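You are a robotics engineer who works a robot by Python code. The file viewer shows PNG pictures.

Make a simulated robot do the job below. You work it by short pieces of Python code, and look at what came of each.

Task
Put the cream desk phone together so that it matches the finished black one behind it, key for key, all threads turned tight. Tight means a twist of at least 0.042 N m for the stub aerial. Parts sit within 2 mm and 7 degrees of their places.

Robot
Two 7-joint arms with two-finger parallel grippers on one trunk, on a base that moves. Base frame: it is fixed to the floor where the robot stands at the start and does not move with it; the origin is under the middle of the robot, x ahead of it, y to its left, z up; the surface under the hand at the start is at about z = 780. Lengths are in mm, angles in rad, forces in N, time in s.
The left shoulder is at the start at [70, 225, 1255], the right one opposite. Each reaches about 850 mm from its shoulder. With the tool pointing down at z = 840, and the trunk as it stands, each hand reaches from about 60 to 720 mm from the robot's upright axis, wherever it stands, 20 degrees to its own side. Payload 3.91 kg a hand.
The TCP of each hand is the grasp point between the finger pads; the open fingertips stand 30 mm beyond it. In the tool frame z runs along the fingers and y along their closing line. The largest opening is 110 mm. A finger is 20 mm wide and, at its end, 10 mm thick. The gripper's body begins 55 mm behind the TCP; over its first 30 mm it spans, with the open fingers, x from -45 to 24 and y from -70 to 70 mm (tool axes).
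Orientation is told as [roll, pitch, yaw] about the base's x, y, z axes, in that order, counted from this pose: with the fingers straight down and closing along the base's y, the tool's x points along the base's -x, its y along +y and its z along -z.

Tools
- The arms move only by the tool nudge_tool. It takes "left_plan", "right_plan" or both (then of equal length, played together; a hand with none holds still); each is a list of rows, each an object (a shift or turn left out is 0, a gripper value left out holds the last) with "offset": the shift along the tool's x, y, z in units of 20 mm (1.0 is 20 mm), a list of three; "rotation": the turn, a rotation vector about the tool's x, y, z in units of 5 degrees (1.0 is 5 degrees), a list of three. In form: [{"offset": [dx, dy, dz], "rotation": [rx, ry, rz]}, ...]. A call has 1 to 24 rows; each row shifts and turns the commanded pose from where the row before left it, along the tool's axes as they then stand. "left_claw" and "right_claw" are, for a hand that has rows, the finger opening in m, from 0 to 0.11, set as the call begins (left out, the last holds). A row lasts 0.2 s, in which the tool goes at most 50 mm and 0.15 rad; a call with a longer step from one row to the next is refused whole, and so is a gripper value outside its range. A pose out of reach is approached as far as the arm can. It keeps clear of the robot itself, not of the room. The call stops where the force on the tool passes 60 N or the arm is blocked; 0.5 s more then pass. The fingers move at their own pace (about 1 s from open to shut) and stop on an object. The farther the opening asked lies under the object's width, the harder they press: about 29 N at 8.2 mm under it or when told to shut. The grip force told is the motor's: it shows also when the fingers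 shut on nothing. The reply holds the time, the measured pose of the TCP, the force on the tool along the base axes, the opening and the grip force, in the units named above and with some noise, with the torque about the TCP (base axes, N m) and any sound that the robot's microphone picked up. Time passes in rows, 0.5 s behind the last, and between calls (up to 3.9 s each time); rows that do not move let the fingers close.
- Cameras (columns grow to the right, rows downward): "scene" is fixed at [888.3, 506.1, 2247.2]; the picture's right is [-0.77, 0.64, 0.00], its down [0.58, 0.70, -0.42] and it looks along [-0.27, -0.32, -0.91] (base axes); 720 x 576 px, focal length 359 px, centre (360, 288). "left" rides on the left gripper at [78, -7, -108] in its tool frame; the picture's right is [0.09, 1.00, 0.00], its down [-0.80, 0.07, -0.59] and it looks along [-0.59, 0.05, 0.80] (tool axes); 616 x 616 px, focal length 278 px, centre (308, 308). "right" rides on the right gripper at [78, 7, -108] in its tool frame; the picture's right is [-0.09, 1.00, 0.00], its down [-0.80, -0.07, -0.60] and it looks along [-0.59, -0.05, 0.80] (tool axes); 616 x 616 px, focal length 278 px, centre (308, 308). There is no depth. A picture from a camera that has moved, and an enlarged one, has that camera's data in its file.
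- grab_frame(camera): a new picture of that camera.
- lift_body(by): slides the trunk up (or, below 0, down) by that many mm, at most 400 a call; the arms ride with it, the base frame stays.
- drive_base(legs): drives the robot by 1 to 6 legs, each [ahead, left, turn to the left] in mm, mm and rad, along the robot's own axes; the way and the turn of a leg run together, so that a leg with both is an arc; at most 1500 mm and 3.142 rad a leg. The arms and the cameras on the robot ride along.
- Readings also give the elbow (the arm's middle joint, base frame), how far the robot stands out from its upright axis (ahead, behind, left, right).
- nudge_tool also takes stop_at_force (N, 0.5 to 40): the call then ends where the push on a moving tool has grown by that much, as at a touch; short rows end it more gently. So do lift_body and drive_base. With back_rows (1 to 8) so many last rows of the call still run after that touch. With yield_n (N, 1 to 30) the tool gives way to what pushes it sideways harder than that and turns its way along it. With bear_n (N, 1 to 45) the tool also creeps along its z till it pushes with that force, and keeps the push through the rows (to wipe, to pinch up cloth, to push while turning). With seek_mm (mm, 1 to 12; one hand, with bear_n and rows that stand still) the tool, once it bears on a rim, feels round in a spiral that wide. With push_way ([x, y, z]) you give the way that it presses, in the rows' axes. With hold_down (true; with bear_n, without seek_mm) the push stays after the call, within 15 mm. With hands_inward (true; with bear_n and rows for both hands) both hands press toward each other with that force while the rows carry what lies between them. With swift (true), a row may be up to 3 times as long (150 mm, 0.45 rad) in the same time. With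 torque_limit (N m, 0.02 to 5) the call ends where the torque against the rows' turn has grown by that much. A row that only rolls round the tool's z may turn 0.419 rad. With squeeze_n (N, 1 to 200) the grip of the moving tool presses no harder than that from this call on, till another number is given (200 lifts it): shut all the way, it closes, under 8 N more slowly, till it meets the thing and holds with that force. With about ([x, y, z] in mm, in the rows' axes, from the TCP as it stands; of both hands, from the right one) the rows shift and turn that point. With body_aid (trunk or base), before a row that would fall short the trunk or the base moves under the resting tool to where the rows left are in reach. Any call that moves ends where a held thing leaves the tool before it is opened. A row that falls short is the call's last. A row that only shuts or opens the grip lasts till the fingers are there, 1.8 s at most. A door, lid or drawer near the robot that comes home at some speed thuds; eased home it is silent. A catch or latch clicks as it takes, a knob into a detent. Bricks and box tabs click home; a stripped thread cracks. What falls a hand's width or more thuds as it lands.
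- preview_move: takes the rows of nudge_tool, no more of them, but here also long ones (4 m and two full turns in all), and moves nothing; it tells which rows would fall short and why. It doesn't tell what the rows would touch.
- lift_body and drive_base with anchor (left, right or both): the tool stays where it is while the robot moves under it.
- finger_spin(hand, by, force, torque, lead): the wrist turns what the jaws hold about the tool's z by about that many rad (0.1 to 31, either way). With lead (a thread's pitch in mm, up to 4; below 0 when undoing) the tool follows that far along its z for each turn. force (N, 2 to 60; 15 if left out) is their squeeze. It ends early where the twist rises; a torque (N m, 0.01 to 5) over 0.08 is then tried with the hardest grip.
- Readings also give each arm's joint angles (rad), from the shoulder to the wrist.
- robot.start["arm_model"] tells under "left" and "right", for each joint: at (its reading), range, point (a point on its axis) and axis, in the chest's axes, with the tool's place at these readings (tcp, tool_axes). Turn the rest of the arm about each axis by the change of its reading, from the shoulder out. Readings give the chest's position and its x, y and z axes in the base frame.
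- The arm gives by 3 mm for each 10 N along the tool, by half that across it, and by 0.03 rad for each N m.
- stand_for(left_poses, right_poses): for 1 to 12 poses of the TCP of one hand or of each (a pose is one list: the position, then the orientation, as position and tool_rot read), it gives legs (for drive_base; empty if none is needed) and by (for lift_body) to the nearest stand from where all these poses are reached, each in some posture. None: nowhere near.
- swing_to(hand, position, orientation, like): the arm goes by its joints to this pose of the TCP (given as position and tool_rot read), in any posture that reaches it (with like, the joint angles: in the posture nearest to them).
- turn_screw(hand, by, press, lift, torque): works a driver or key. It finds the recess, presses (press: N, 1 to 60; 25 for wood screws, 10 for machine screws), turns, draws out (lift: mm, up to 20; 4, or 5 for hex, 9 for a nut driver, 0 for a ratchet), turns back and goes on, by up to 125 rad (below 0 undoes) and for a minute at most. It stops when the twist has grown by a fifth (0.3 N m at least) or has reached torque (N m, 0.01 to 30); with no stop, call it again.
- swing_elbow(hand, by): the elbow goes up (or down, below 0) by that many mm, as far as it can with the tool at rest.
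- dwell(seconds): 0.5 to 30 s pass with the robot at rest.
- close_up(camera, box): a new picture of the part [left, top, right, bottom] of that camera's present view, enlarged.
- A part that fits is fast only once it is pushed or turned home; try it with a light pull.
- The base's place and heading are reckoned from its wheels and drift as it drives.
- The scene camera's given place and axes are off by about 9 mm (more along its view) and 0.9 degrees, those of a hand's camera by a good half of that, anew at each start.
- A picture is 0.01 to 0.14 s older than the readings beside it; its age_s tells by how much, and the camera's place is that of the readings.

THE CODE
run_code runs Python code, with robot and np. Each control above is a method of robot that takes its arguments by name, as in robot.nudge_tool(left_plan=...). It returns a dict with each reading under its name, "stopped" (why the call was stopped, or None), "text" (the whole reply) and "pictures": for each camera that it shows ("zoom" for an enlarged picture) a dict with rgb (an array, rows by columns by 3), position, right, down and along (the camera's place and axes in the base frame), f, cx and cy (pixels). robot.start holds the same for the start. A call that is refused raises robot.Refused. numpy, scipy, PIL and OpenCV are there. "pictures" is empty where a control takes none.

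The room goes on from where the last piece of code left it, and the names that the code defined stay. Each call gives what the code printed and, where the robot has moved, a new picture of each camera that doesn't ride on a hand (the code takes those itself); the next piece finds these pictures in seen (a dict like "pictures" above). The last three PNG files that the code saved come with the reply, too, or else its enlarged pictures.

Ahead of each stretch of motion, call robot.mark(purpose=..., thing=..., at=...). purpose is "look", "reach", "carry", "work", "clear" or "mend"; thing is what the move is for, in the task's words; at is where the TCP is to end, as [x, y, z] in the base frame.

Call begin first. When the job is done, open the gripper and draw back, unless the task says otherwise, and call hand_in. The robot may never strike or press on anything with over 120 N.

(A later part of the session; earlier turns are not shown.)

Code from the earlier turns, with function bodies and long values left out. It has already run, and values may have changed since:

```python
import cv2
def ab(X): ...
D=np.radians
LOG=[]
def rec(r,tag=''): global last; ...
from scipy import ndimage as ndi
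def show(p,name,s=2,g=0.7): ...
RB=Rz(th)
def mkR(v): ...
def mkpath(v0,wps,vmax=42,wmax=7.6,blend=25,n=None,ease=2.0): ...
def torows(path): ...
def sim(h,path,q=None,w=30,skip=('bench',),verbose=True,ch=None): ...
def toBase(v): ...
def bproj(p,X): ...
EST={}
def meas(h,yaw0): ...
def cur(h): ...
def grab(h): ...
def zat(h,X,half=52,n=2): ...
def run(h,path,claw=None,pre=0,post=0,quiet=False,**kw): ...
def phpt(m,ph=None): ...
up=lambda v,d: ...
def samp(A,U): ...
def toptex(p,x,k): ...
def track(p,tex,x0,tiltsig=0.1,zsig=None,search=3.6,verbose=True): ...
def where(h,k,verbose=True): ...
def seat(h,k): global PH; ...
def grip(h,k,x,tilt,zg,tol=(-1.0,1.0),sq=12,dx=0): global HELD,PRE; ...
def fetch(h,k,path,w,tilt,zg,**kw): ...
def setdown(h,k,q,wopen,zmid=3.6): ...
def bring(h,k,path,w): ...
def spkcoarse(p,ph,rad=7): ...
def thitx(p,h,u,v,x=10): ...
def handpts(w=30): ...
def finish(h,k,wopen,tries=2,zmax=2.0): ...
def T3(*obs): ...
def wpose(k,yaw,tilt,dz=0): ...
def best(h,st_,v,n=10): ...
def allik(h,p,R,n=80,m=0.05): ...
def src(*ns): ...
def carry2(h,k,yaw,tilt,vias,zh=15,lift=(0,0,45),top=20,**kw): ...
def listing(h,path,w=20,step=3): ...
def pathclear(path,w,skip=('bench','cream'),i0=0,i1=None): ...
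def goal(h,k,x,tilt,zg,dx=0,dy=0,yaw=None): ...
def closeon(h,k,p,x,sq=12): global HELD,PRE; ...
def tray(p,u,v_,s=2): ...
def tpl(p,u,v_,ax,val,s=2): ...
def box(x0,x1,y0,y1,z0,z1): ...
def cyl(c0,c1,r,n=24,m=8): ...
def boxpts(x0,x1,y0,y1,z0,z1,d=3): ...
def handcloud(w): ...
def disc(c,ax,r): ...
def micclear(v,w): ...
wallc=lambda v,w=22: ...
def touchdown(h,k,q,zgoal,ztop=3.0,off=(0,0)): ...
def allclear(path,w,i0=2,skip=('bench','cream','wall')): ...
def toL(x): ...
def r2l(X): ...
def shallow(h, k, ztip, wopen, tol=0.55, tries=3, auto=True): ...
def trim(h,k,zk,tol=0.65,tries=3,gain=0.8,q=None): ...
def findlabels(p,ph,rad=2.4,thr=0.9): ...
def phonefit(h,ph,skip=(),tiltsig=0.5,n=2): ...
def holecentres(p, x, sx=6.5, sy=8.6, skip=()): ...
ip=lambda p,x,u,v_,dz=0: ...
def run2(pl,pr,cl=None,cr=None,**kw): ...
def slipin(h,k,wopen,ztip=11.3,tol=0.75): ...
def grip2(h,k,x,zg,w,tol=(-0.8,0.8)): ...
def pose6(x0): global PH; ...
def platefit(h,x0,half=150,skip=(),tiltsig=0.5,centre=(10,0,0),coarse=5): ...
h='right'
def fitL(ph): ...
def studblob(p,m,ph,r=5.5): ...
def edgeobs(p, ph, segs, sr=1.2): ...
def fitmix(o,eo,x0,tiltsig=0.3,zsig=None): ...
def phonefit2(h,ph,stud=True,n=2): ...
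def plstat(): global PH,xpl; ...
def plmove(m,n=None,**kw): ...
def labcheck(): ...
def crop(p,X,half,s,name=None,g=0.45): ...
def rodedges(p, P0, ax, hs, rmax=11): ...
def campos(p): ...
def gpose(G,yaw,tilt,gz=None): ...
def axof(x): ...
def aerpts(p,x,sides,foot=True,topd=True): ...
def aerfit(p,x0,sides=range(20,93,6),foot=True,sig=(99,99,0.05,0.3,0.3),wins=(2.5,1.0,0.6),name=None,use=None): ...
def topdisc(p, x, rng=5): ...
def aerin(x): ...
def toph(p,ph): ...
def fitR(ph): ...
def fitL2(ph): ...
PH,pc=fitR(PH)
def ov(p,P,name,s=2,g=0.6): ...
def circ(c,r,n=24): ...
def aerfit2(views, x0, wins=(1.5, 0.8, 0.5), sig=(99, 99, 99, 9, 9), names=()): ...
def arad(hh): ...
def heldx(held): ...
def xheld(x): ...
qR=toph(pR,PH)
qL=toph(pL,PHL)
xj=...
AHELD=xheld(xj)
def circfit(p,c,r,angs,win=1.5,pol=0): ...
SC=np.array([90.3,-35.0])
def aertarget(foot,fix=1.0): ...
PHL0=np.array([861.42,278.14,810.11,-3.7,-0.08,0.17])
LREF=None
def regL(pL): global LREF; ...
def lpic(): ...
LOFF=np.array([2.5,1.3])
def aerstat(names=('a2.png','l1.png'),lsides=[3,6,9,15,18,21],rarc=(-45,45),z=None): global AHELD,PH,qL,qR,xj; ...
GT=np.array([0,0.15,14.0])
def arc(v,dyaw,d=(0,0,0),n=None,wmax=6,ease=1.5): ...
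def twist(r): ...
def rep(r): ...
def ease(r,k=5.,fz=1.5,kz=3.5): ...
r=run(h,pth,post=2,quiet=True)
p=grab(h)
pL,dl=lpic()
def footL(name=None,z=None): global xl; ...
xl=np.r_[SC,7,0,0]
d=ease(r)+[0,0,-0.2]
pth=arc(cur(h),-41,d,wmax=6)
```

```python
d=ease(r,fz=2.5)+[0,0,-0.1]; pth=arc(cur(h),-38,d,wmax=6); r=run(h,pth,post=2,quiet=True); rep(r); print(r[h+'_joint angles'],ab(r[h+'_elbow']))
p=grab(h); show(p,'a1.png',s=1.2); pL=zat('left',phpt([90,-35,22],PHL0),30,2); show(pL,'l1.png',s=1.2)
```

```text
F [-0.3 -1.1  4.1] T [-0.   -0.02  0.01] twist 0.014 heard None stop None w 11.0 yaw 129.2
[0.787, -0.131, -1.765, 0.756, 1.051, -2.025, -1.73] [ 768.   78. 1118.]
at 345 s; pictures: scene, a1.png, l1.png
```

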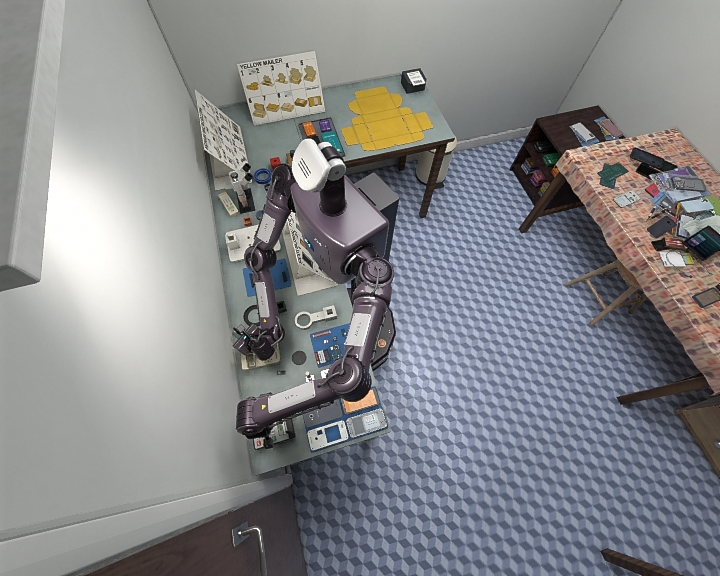

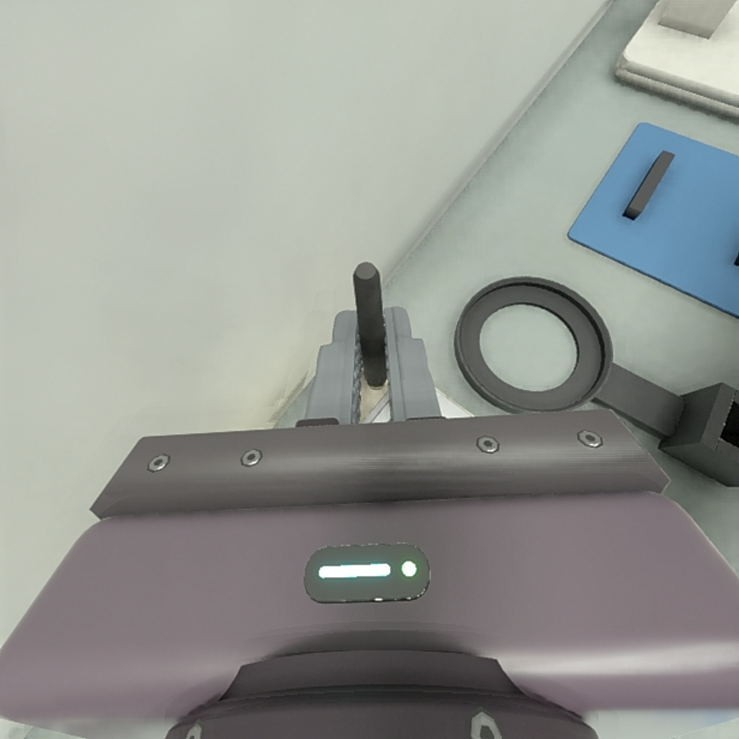

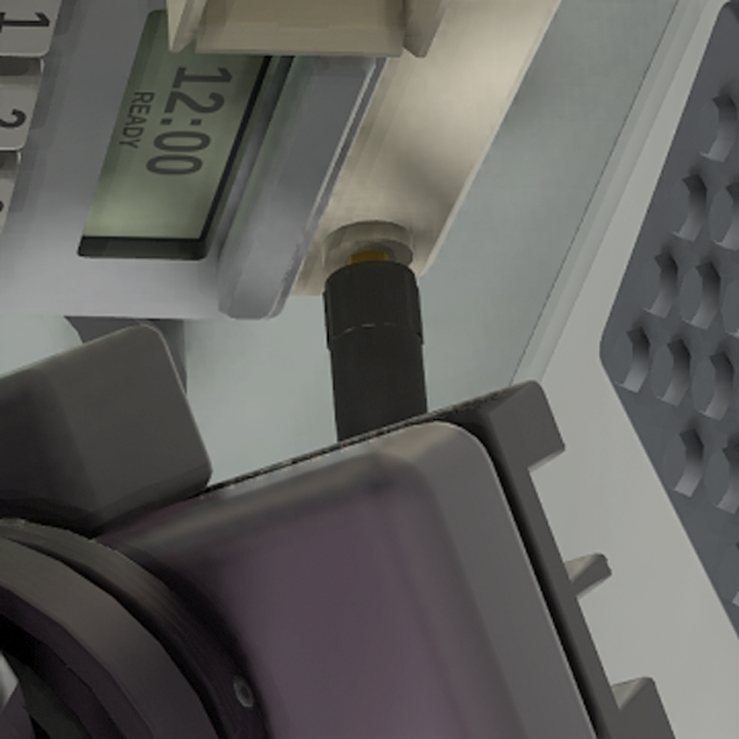

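```python
def footL(name=None,z=None):
    global xl
    pL,dl=lpic(); q=toph(pL,PHL0); x=np.r_[SC,xl[2] if z is None else z,0,0]
    xl=aerfit2([(q,[3,6,9,15,18],(-55,55),False)],x,wins=(1.3,0.7,0.5),sig=(99,0.01,99,2,0.01),names=(name,) if name else ()); print('  left shift',dl.round(1)); return xl
footL()
v=cur(h); r=run(h,mkpath(v,[up(v,1.9)],vmax=4,n=2),post=2,quiet=True); rep(r); footL('l1.png')
```

```text
aerial in phone [ 90.25 -35.     6.92  -0.07  -0.  ] [{'s': (10, -0.13, 0.13), 'f': (12, 0.0, 0.08)}]
  left shift [-0.3  0.9]
  F [-1.5 -0.  -3.6] T [0.09 0.01 0.01] twist 0.009 heard None stop None w 11.0 yaw 129.3
  aerial in phone [ 90.42 -35.     6.97  -0.28   0.  ] [{'s': (10, -0.1, 0.14), 'f': (12, 0.0, 0.11)}]
  left shift [-0.6  4.6]
at 346 s; pictures: scene, l1.png
```

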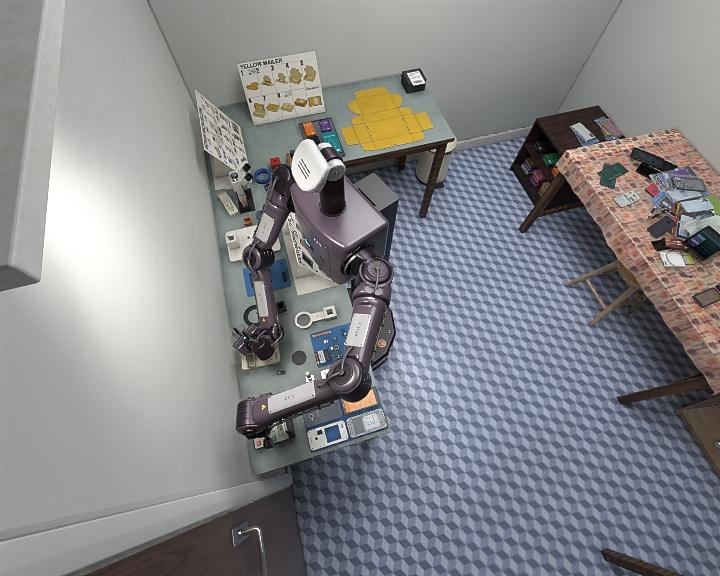

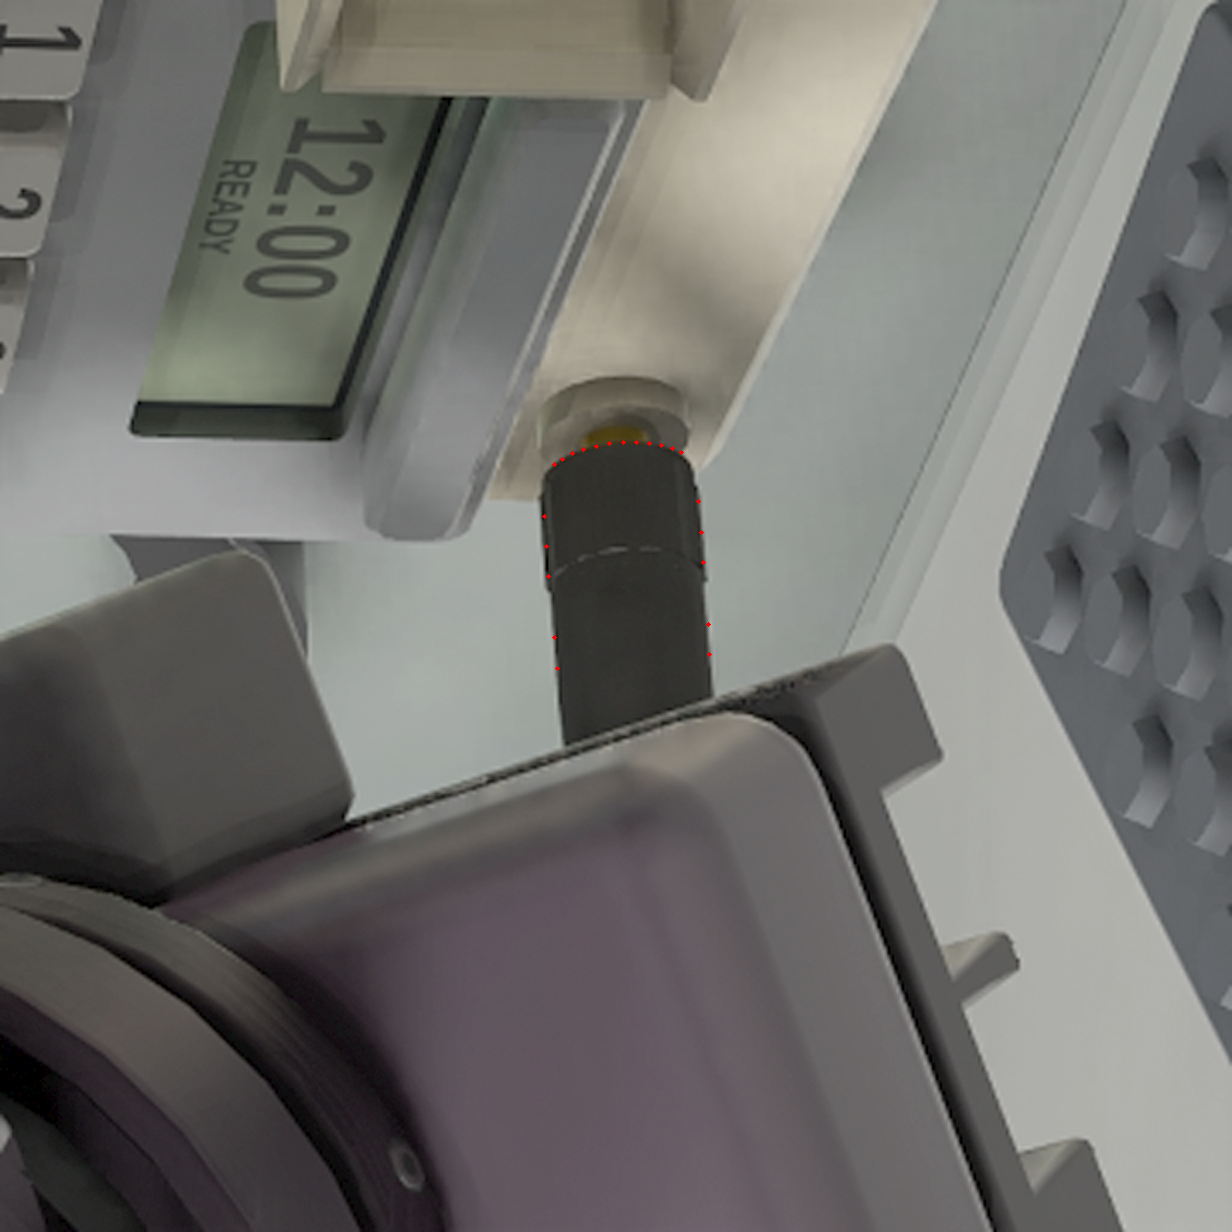

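```python
def arc2(v,G1,o1,wmax=7.8,ease=1.5,n=None):
    G=v[:3]+mkR(v)@GT; dy=o1[0]-v[3]; s=mkpath(np.zeros(6),[[0,0,0,dy,0,0]],wmax=wmax,n=n,ease=ease)[:,3]/dy; out=[]
    for u in s: w=v.copy(); w[3:]+=u*(np.array(o1,float)-v[3:]); w[:3]=G+u*(np.array(G1,float)-G)-mkR(w)@GT; out.append(w)
    return np.array(out)
Gof=lambda v:v[:3]+mkR(v)@GT
GA=Gof(np.array([941.5,225.6,870.6,237.1,-56.1,1.2])); print(GA.round(2),Gof(cur(h)).round(2))
v=cur(h); v1=up(v,-1.0); pb=arc2(v1,GA+[0,0,-0.3],(239,-55.5,0.0)); print(len(pb),min(wallc(x,18) for x in pb))
pth=np.vstack([[v],[v1]*4,pb[1:]]); r=run(h,pth,claw=18,quiet=True); rep(r); print(r[h+'_joint angles'])
def aerR(name=None):
    # the fixed aerial in the tool frame, from the right camera alone
    v=cur(h); G=Gof(v); x=np.r_[G-[0,0,45.3],0,0]; p=zat(h,G+[0,0,10],76,2); d=topdisc(p,x,rng=3); x[:3]+=d
    x=aerfit(p,x,sides=range(68,93,4),foot=True,sig=(99,99,0.05,0.5,0.5),wins=(1.0,0.6),name=name,use=lambda P,N,K:(K!='f')|(np.arange(len(K))>=len(K)-10)&(np.arange(len(K))<len(K)-2))
    Gx=x[:3]+45.3*axof(x); print('  offset of the aerial from the grip point',(Gx-G).round(2),'closing dir',round(float((Gx-G)@mkR(v)[:,1]),2)); return Gx-G
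off=aerR('a2.png'); footL('l1.png')
```

```text
[948.18 235.11 862.8 ] [948.48 235.6  863.74]
17 11.6
  F [ 0.6 -0.6  0.4] T [-0.01 -0.01  0.03] twist 0.039 heard None stop None w 17.9 yaw 239.1
[0.935, 0.866, -1.899, 1.744, 0.264, -0.33, -1.991]
  aerial [949.78 235.64 816.98   0.02  -0.35] {'t': (24, 0.01, 0.13), 's': (14, -0.05, 0.06), 'f': (8, 0.01, 0.25)}
  offset of the aerial from the grip point [1.59 0.47 0.01] closing dir 1.12
  aerial in phone [ 90.34 -35.     6.85  -0.17  -0.  ] [{'s': (10, -0.14, 0.11), 'f': (12, -0.02, 0.11)}]
  left shift [1.8 0.2]
at 350 s; pictures: scene, a2.png, l1.png
```

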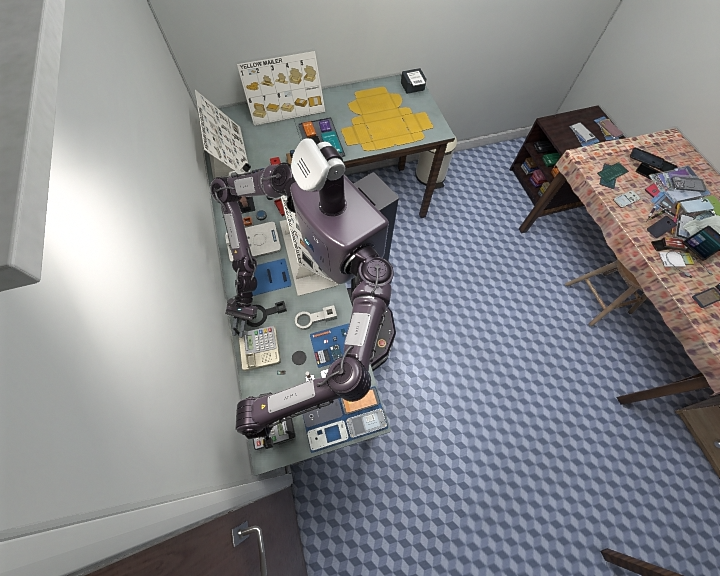

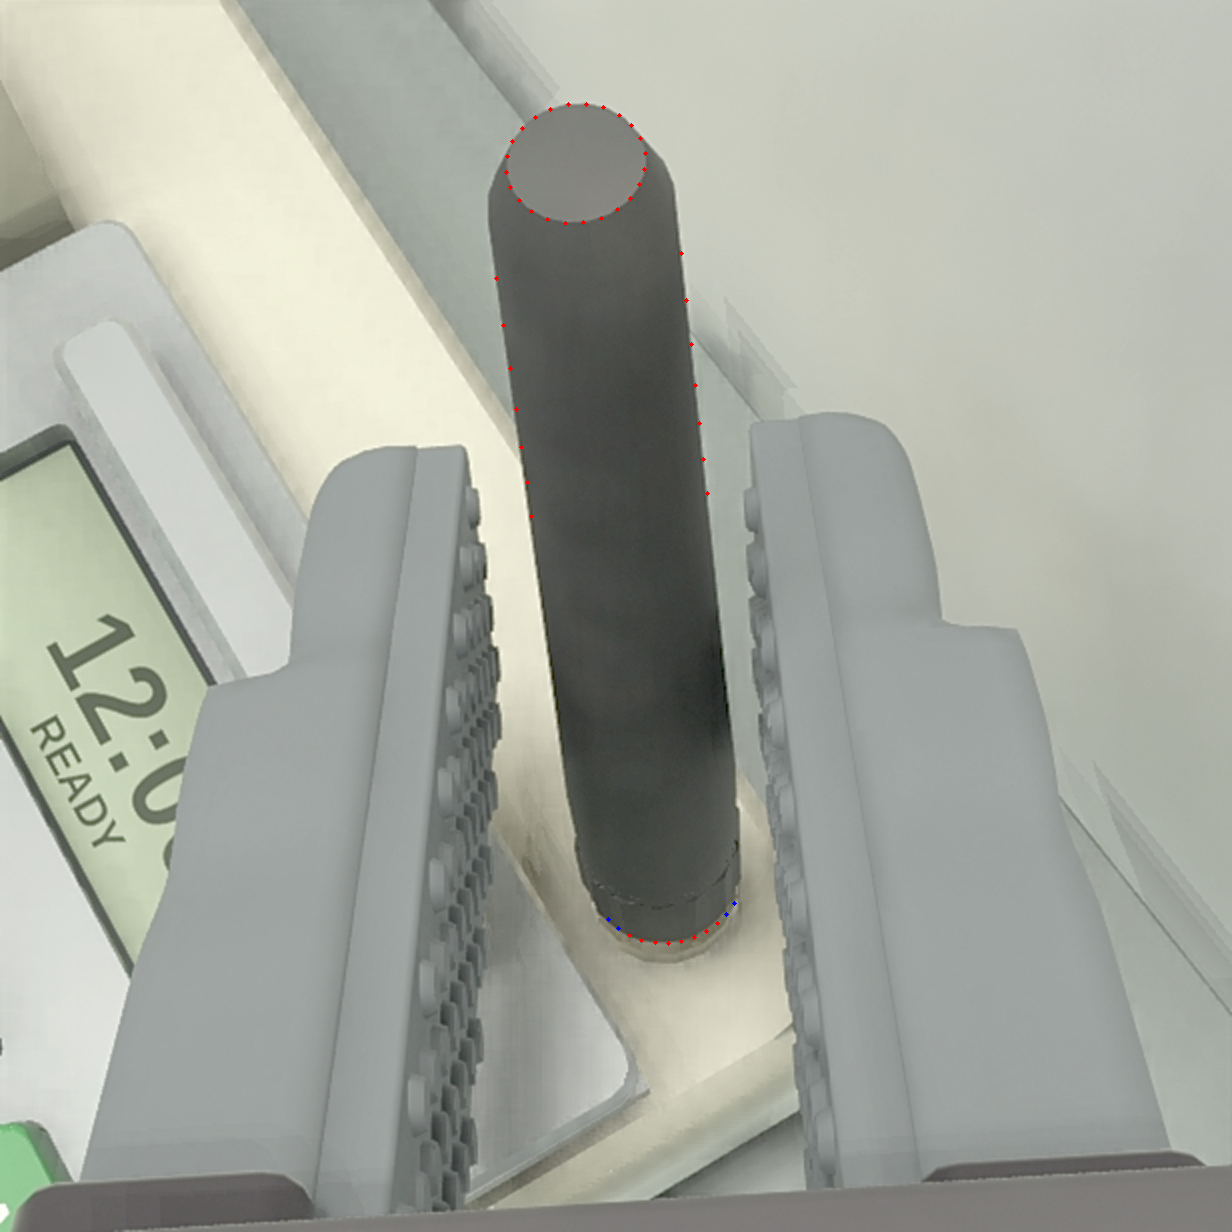

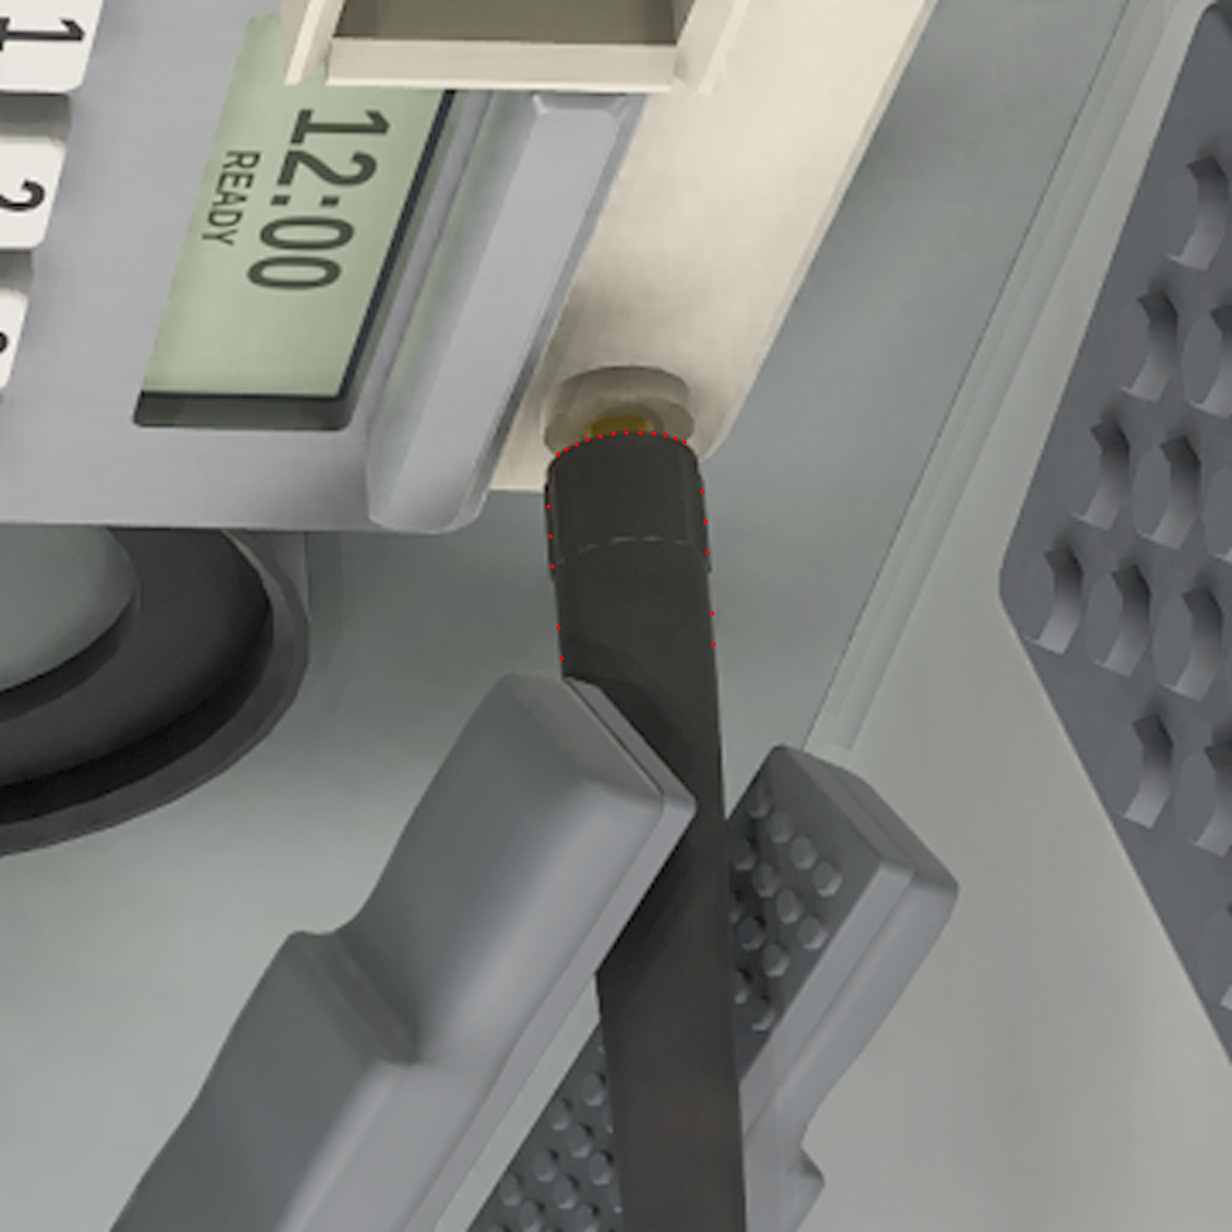

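```python
OFF=np.r_[off[:2],0]; GB=np.array([948.48,235.45,0]); 
v=cur(h); v1=v.copy(); v1[:3]+=0.85*OFF
r=run(h,np.array([v,v1,v1]),claw=0,squeeze_n=9,quiet=True); rep(r); print(r['t'],r[h+'_finger_force'])
def fwd(y1=129.5,lead=-0.35,wmax=7.5,back=0.6,**kw):
    v=cur(h); G=Gof(v); G1=np.r_[GB[:2],G[2]+lead]; pth=arc2(v,G1,(y1,v[4],v[5]),wmax=wmax)
    u=(pth[:,3]-v[3])/(y1-v[3]); pth[:,:3]+=(back*(u-np.minimum(1,u*6)))[:,None]*OFF
    r=run(h,pth,post=2,quiet=True,**kw); rep(r); return r
if r[h+'_width']<12:
    r=fwd(torque_limit=0.08); print(r['t']); footL('l1.png')
```

```text
F [-0.7  1.3  0.8] T [ 0.07 -0.01 -0.02] twist -0.035 heard None stop None w 10.9 yaw 239.1
351.2 7.9
  F [ 3.5 -2.7  2.4] T [-0.1  -0.06  0.  ] twist -0.009 heard None stop None w 10.7 yaw 129.5
355.1
  aerial in phone [ 89.86 -35.     6.77  -0.24  -0.  ] [{'s': (10, -0.09, 0.15), 'f': (12, 0.0, 0.05)}]
  left shift [0.2 5.5]
at 355 s; pictures: scene, l1.png
```

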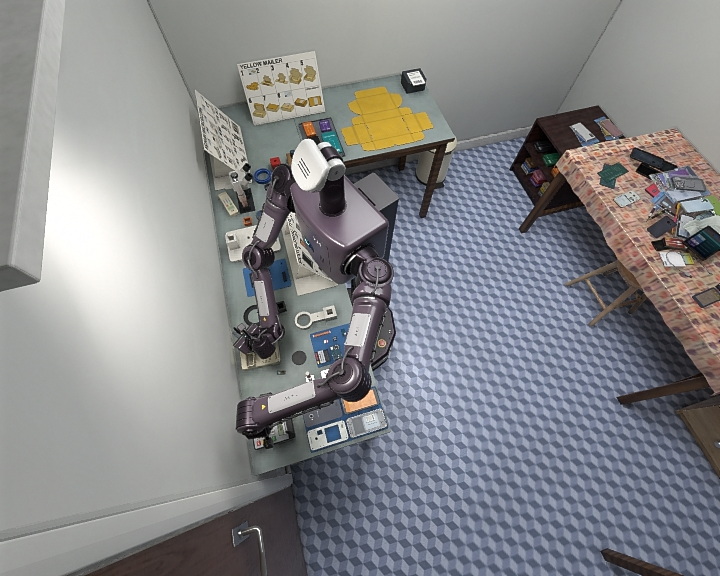

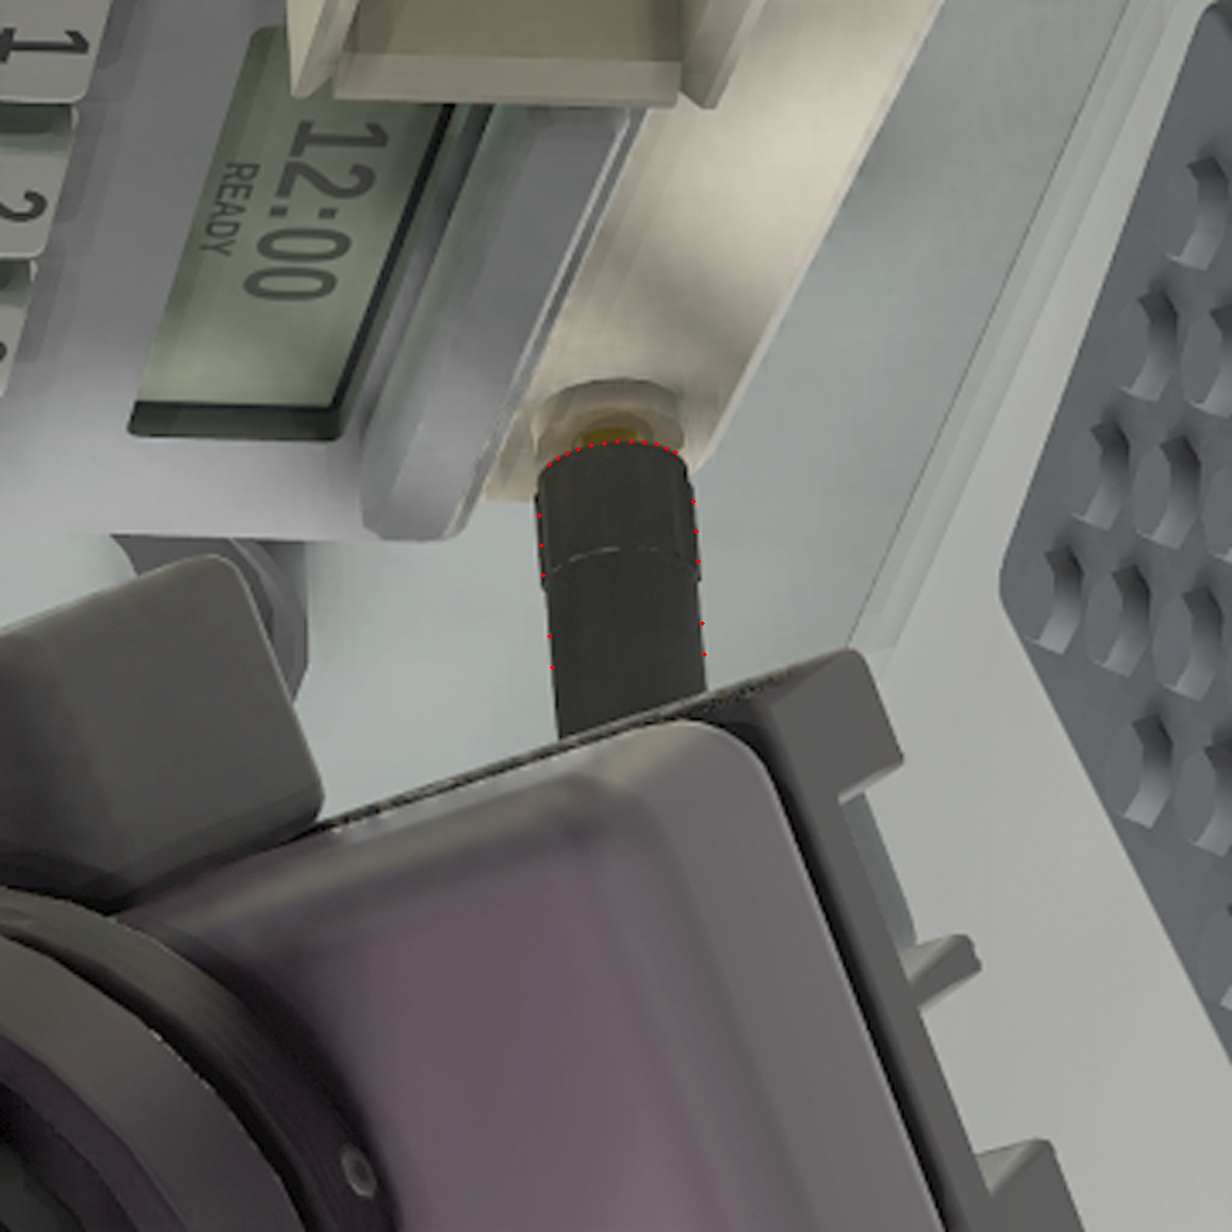

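```python
def gapL(name=None):
    pL,dl=lpic(); q=toph(pL,PHL0); x=aerfit2q(q); c=x[:2]; G=ndi.gaussian_filter(q['rgb'].astype(float).sum(2)**0.6,0.8)
    o=campos(q); e1=np.r_[o[:2]-c,0]; e1/=np.linalg.norm(e1); e2=np.cross([0,0,1],e1); th=D(np.arange(-40,41,5.)); n=np.cos(th)[:,None]*e1+np.sin(th)[:,None]*e2
    z=np.arange(-3,9,0.04); pr=np.array([samp(G,bproj(q,np.r_[c,zz]+6.5*n)).mean() for zz in z]); d=np.gradient(pr)
    lo=(z>-1.5)&(z<1.3); z0=z[lo][d[lo].argmin()]; hi=z>z0+2.2; z1=z[hi][d[hi].argmin()]
    print('  foot over the phone top',round(z1-z0,2),'(base edge',round(z0,2),') shift',dl.round(1))
    if name: show(pL,name,s=1.2)
    return z1-z0
import io,contextlib
def aerfit2q(q):
    with contextlib.redirect_stdout(io.StringIO()):
        return aerfit2([(q,[3,6,9,15,18],(-55,55),False)],np.r_[SC,xl[2],0,0],wins=(1.6,0.7,0.5),sig=(99,0.01,99,2,0.01))
gapL(); off2=aerR('a2.png'); print((mkR(cur(h)).T@off2).round(2))
```

```text
foot over the phone top 6.32 (base edge 0.48 ) shift [0.2 5.5]
  aerial [949.16 234.99 816.43  -0.37  -0.34] {'t': (24, 0.04, 0.13), 's': (14, 0.01, 0.03), 'f': (7, 0.0, 0.03)}
  offset of the aerial from the grip point [ 0.32 -0.35 -0.01] closing dir -0.02
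[ 0.26 -0.02  0.39]
at 355 s; pictures: a2.png
```

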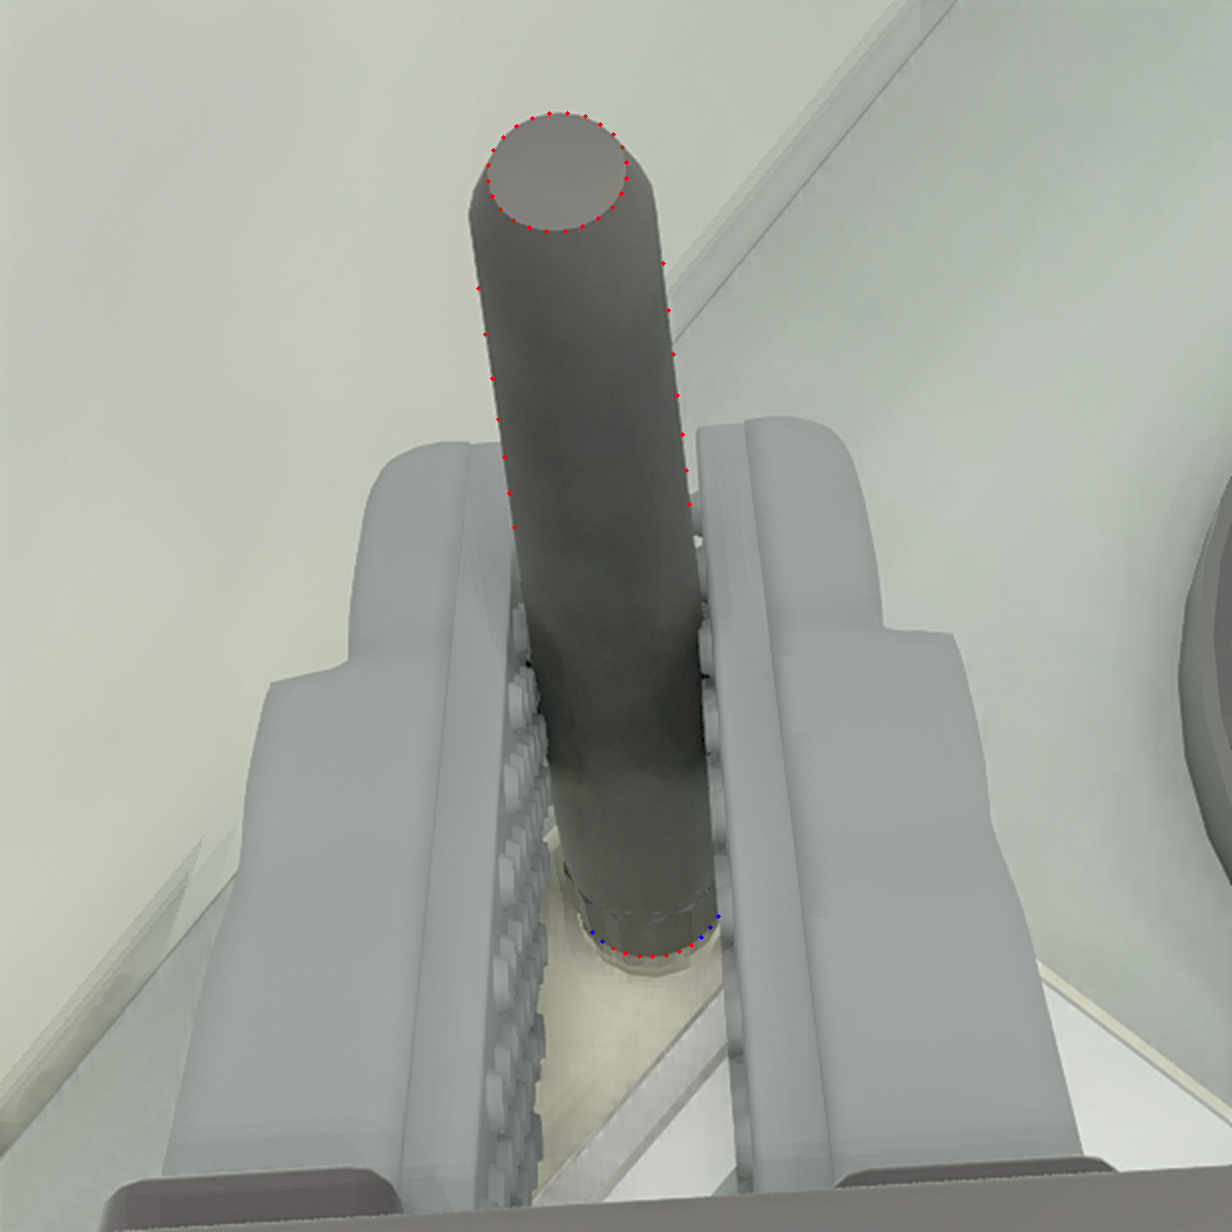

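```python
DG=np.array([0.2,0.5,0]); CB=np.zeros(3); NST=2; GT0=np.array([0,0.1,14.0])
def backstroke(r,y0=239.5):
    global off,GT
    v=cur(h); F=np.array(r.get(h+'_mean force',r[h+'_force']))@RB; fr=(239.5-v[3])/110
    G=Gof(v)+np.r_[F[:2]/5,0]-DG*fr+CB; GT=GT0.copy(); pb=arc2(v,G,(y0,-55.5,0.0),wmax=7.8); assert min(wallc(x,18) for x in pb)>7
    r=run(h,pb,claw=18,pre=1,quiet=True); assert not r['stopped'] and r[h+'_width']>16,r['stopped']
    with contextlib.redirect_stdout(io.StringIO()): off=aerR()
    off[2]=0; print('  back: offset',off.round(2),'closing',round(float(off@mkR(cur(h))[:,1]),2)); return r
def grip(sq=9):
    global GT
    v=cur(h); R=mkR(v); c=float(off@R[:,1]); v1=v.copy()
    if abs(c)>0.45: v1[:3]+=c*R[:,1]*0.9
    GT=GT0+R.T@(off-c*R[:,1])
    r=run(h,np.array([v,v1,v1]) if abs(c)>0.45 else np.array([v,v]),claw=0,squeeze_n=sq,quiet=True); assert r[h+'_width']<12.5; return r
def fwd(y1=129.5,wmax=5.4,lim=0.08):
    v=cur(h); fr=(v[3]-y1)/110; pth=arc2(v,Gof(v)+(DG+[0,0,-0.45])*fr,(y1,v[4],v[5]),wmax=wmax,ease=1.3)
    r=run(h,pth,post=2 if len(pth)<=23 else 0,quiet=True,torque_limit=lim); rep(r); return r
r=backstroke(r); gapL(); r=grip(); rep(r); r=fwd(); gapL('l1.png'); NST+=1; print(r['t'])
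```

```text
back: offset [-1.29 -1.78  0.  ] closing -0.21
  foot over the phone top 6.36 (base edge 0.4 ) shift [0.8 3.9]
  F [ 0.4 -0.1 -0. ] T [-0.02 -0.03 -0.01] twist -0.009 heard None stop None w 11.0 yaw 239.5
  F [1.  0.8 4.2] T [-0.03  0.01  0.  ] twist -0.016 heard None stop None w 10.5 yaw 129.6
  foot over the phone top 6.08 (base edge 0.52 ) shift [0.3 5.5]
366.6
at 367 s; pictures: scene, l1.png
```

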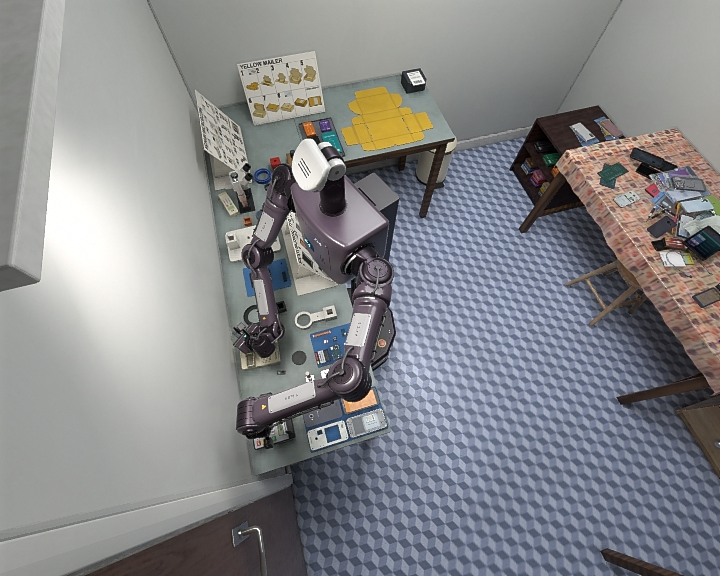

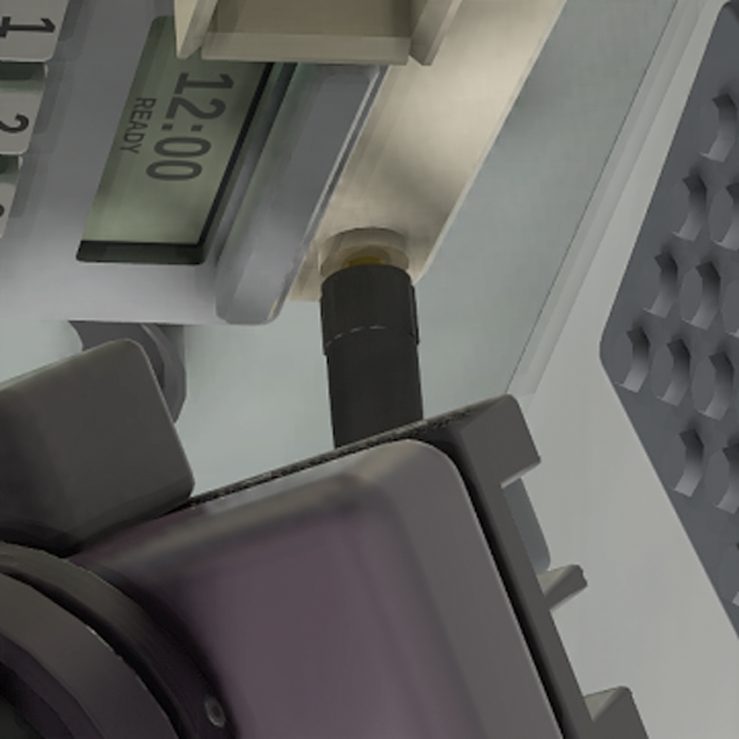

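```python
def fwd(y1=129.5,wmax=5.4,lim=0.08,lead=-0.1):
    v=cur(h); fr=(v[3]-y1)/110; pth=arc2(v,Gof(v)+(DG+[0,0,lead])*fr,(y1,v[4],v[5]),wmax=wmax,ease=1.3)
    r=run(h,pth,post=2 if len(pth)<=23 else 0,quiet=True,torque_limit=lim); rep(r); return r
def cycle(r,name=None):
    global CB,NST,GAP
    r=backstroke(r); CB=CB+0.5*off; r=grip(); r=fwd(); GAP=gapL(name); NST+=1; print('stroke',NST,'t',r['t'],'G',Gof(cur(h)).round(1),'CB',CB.round(1)); return r
CB=0.5*off+[0,0,-0.2]
for i in range(2):
    r=cycle(r,'l1.png')
    if r['stopped'] or r.get('heard'): break
```

```text
back: offset [0.1  0.62 0.  ] closing -0.22
  F [0.1 0.4 7.7] T [-0.11 -0.08  0.  ] twist 0.008 heard None stop None w 11.0 yaw 129.5
  foot over the phone top 5.8 (base edge 0.48 ) shift [2.8 4.6]
stroke 4 t 377.2 G [948.  232.7 861.1] CB [-0.6 -0.6 -0.2]
  back: offset [1.36 1.82 0.  ] closing 0.25
  F [-0.3 -7.1  4.2] T [-0.19 -0.03 -0.06] twist -0.008 heard None stop None w 10.5 yaw 129.6
  foot over the phone top 5.36 (base edge 0.72 ) shift [-2.3  6.6]
stroke 5 t 388.3 G [948.7 233.4 860.1] CB [ 0.1  0.3 -0.2]
at 388 s; pictures: scene, l1.png
```

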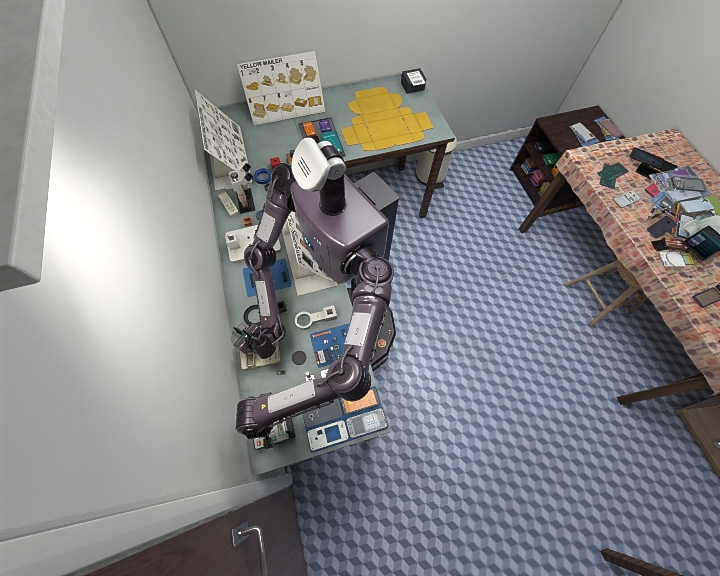

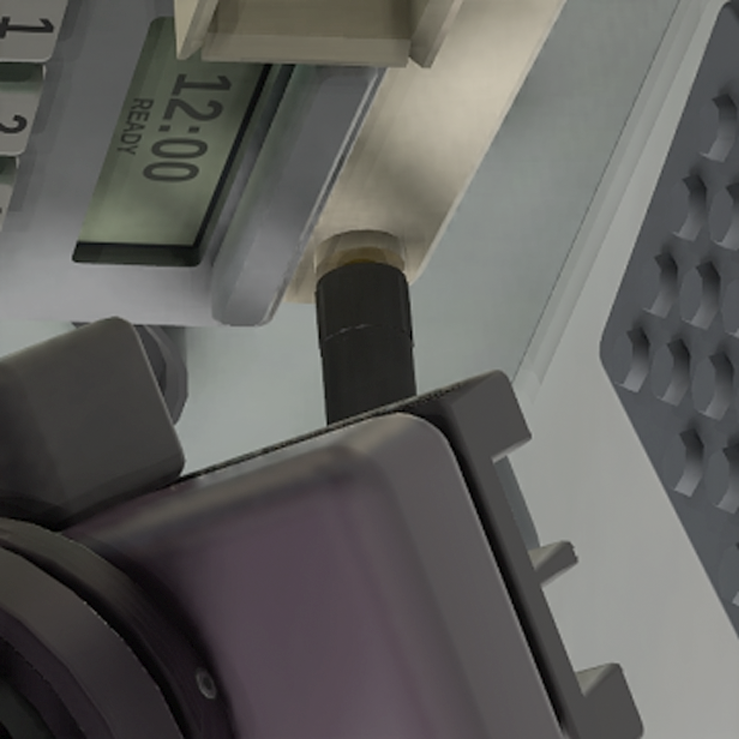

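```python
def fwdy(y1=129.5,wmax=5.4,lim=0.08,yn=2.0,post=2):
    v=cur(h); pth=arc2(v,Gof(v),(y1,v[4],v[5]),wmax=wmax,ease=1.3); rows=torows(pth)
    rows=[{'offset':[0,0,0],'rotation':q['rotation']} for q in rows]; rows=(rows+[{'offset':[0,0,0],'rotation':[0,0,0]}]*post)[:24]
    r=rec(robot.nudge_tool(right_plan=rows,about=[float(x) for x in GT],yield_n=yn,torque_limit=lim),h); m=meas(h,y1); print('  dev',(m-pth[-1]).round(1)); EST[h]=m; rep(r); return r
CB=np.array([0,0,-0.2]); r=backstroke(r); r=grip(); rep(r); r=fwdy(); print(r['t']); GAP=gapL('l1.png'); NST+=1; print(r['text'][-300:])
```

```text
back: offset [-0.01  0.89  0.  ] closing -0.46
  F [1.2 0.4 0.6] T [ 0.    0.02 -0.02] twist -0.009 heard None stop None w 11.5 yaw 239.4
  dev [ 3.3 -1.1  0.2 -1.9  0.5  1.3]
  F [-0.5 -0.7 -1.2] T [ 0.03 -0.01  0.  ] twist 0.0 heard None stop None w 10.1 yaw 127.6
399.0
  foot over the phone top 5.2 (base edge 0.48 ) shift [3.1 5.1]
 about the tool's z of: [0.524, -3.142]
trunk travel left (down, up): [-822.0, 118.0]
robot x, y, heading: [470.6, -38.9, -0.028]
stands out: [625.0, 265.0, 493.0, 284.0]
chest position: [475.5, -34.8, 1325.5]
chest axes: [[0.9997, -0.0259, -0.0048], [0.0258, 0.9997, -0.0016], [0.0048, 0.0015, 1.0]]
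at 399 s; pictures: scene, l1.png
```

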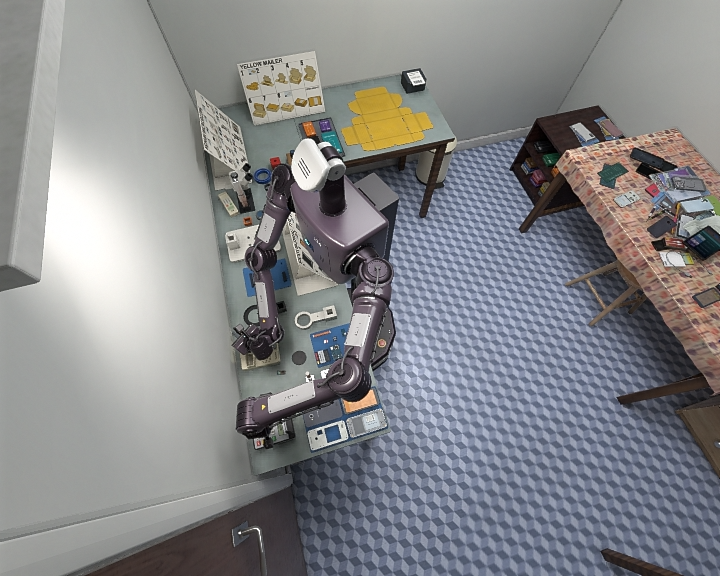

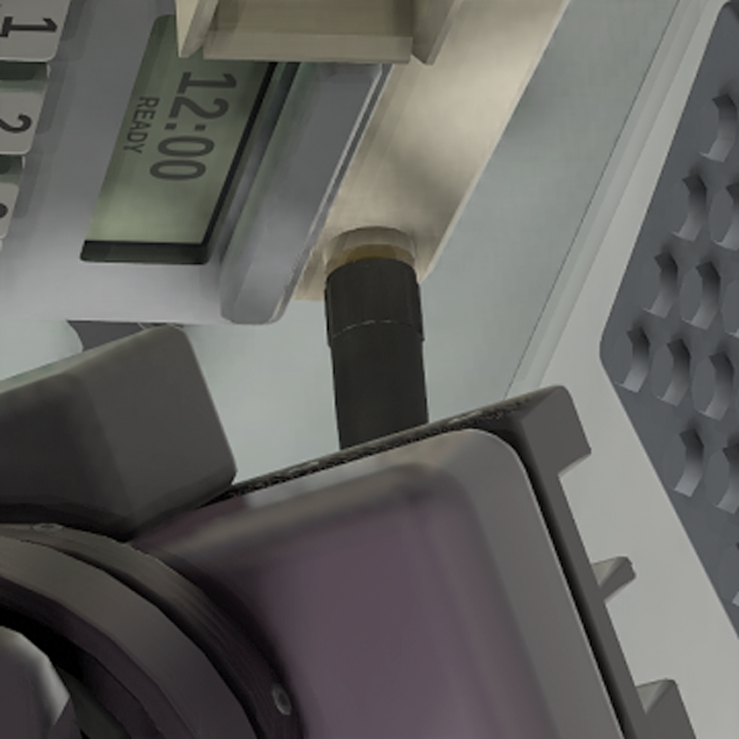

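```python
off2=aerR('a2.png'); print((mkR(cur(h)).T@off2).round(2), GT.round(2), cur(h).round(1), wallc(cur(h),18), r[h+'_finger_force'])
print([(l[1]['t'],l[1][h+'_width'],l[1][h+'_finger_force']) for l in LOG[-14:]])
```

```text
aerial [950.31 232.04 814.54  -0.15  -0.06] {'t': (24, -0.02, 0.14), 's': (14, -0.09, 0.11), 'f': (8, 0.0, 0.12)}
  offset of the aerial from the grip point [-0.88  1.12  0.02] closing dir 0.03
[-0.8   0.03 -1.18] [ 0.43  0.1  14.63] [943.9 240.8 867.8 127.6 -55.    1.2] 9.7 11.4
[(351.2, 10.9, 7.9), (355.1, 10.7, 7.4), (360.2, 17.9, 0.0), (361.7, 11.0, 8.8), (366.6, 10.5, 7.7), (371.3, 17.5, 0.1), (372.3, 11.0, 8.9), (377.2, 11.0, 9.6), (382.2, 18.2, 0.0), (383.4, 11.2, 7.4), (388.3, 10.5, 12.9), (392.9, 18.6, 0.1), (394.0, 11.5, 7.1), (399.0, 10.1, 11.4)]
at 399 s; pictures: a2.png
```

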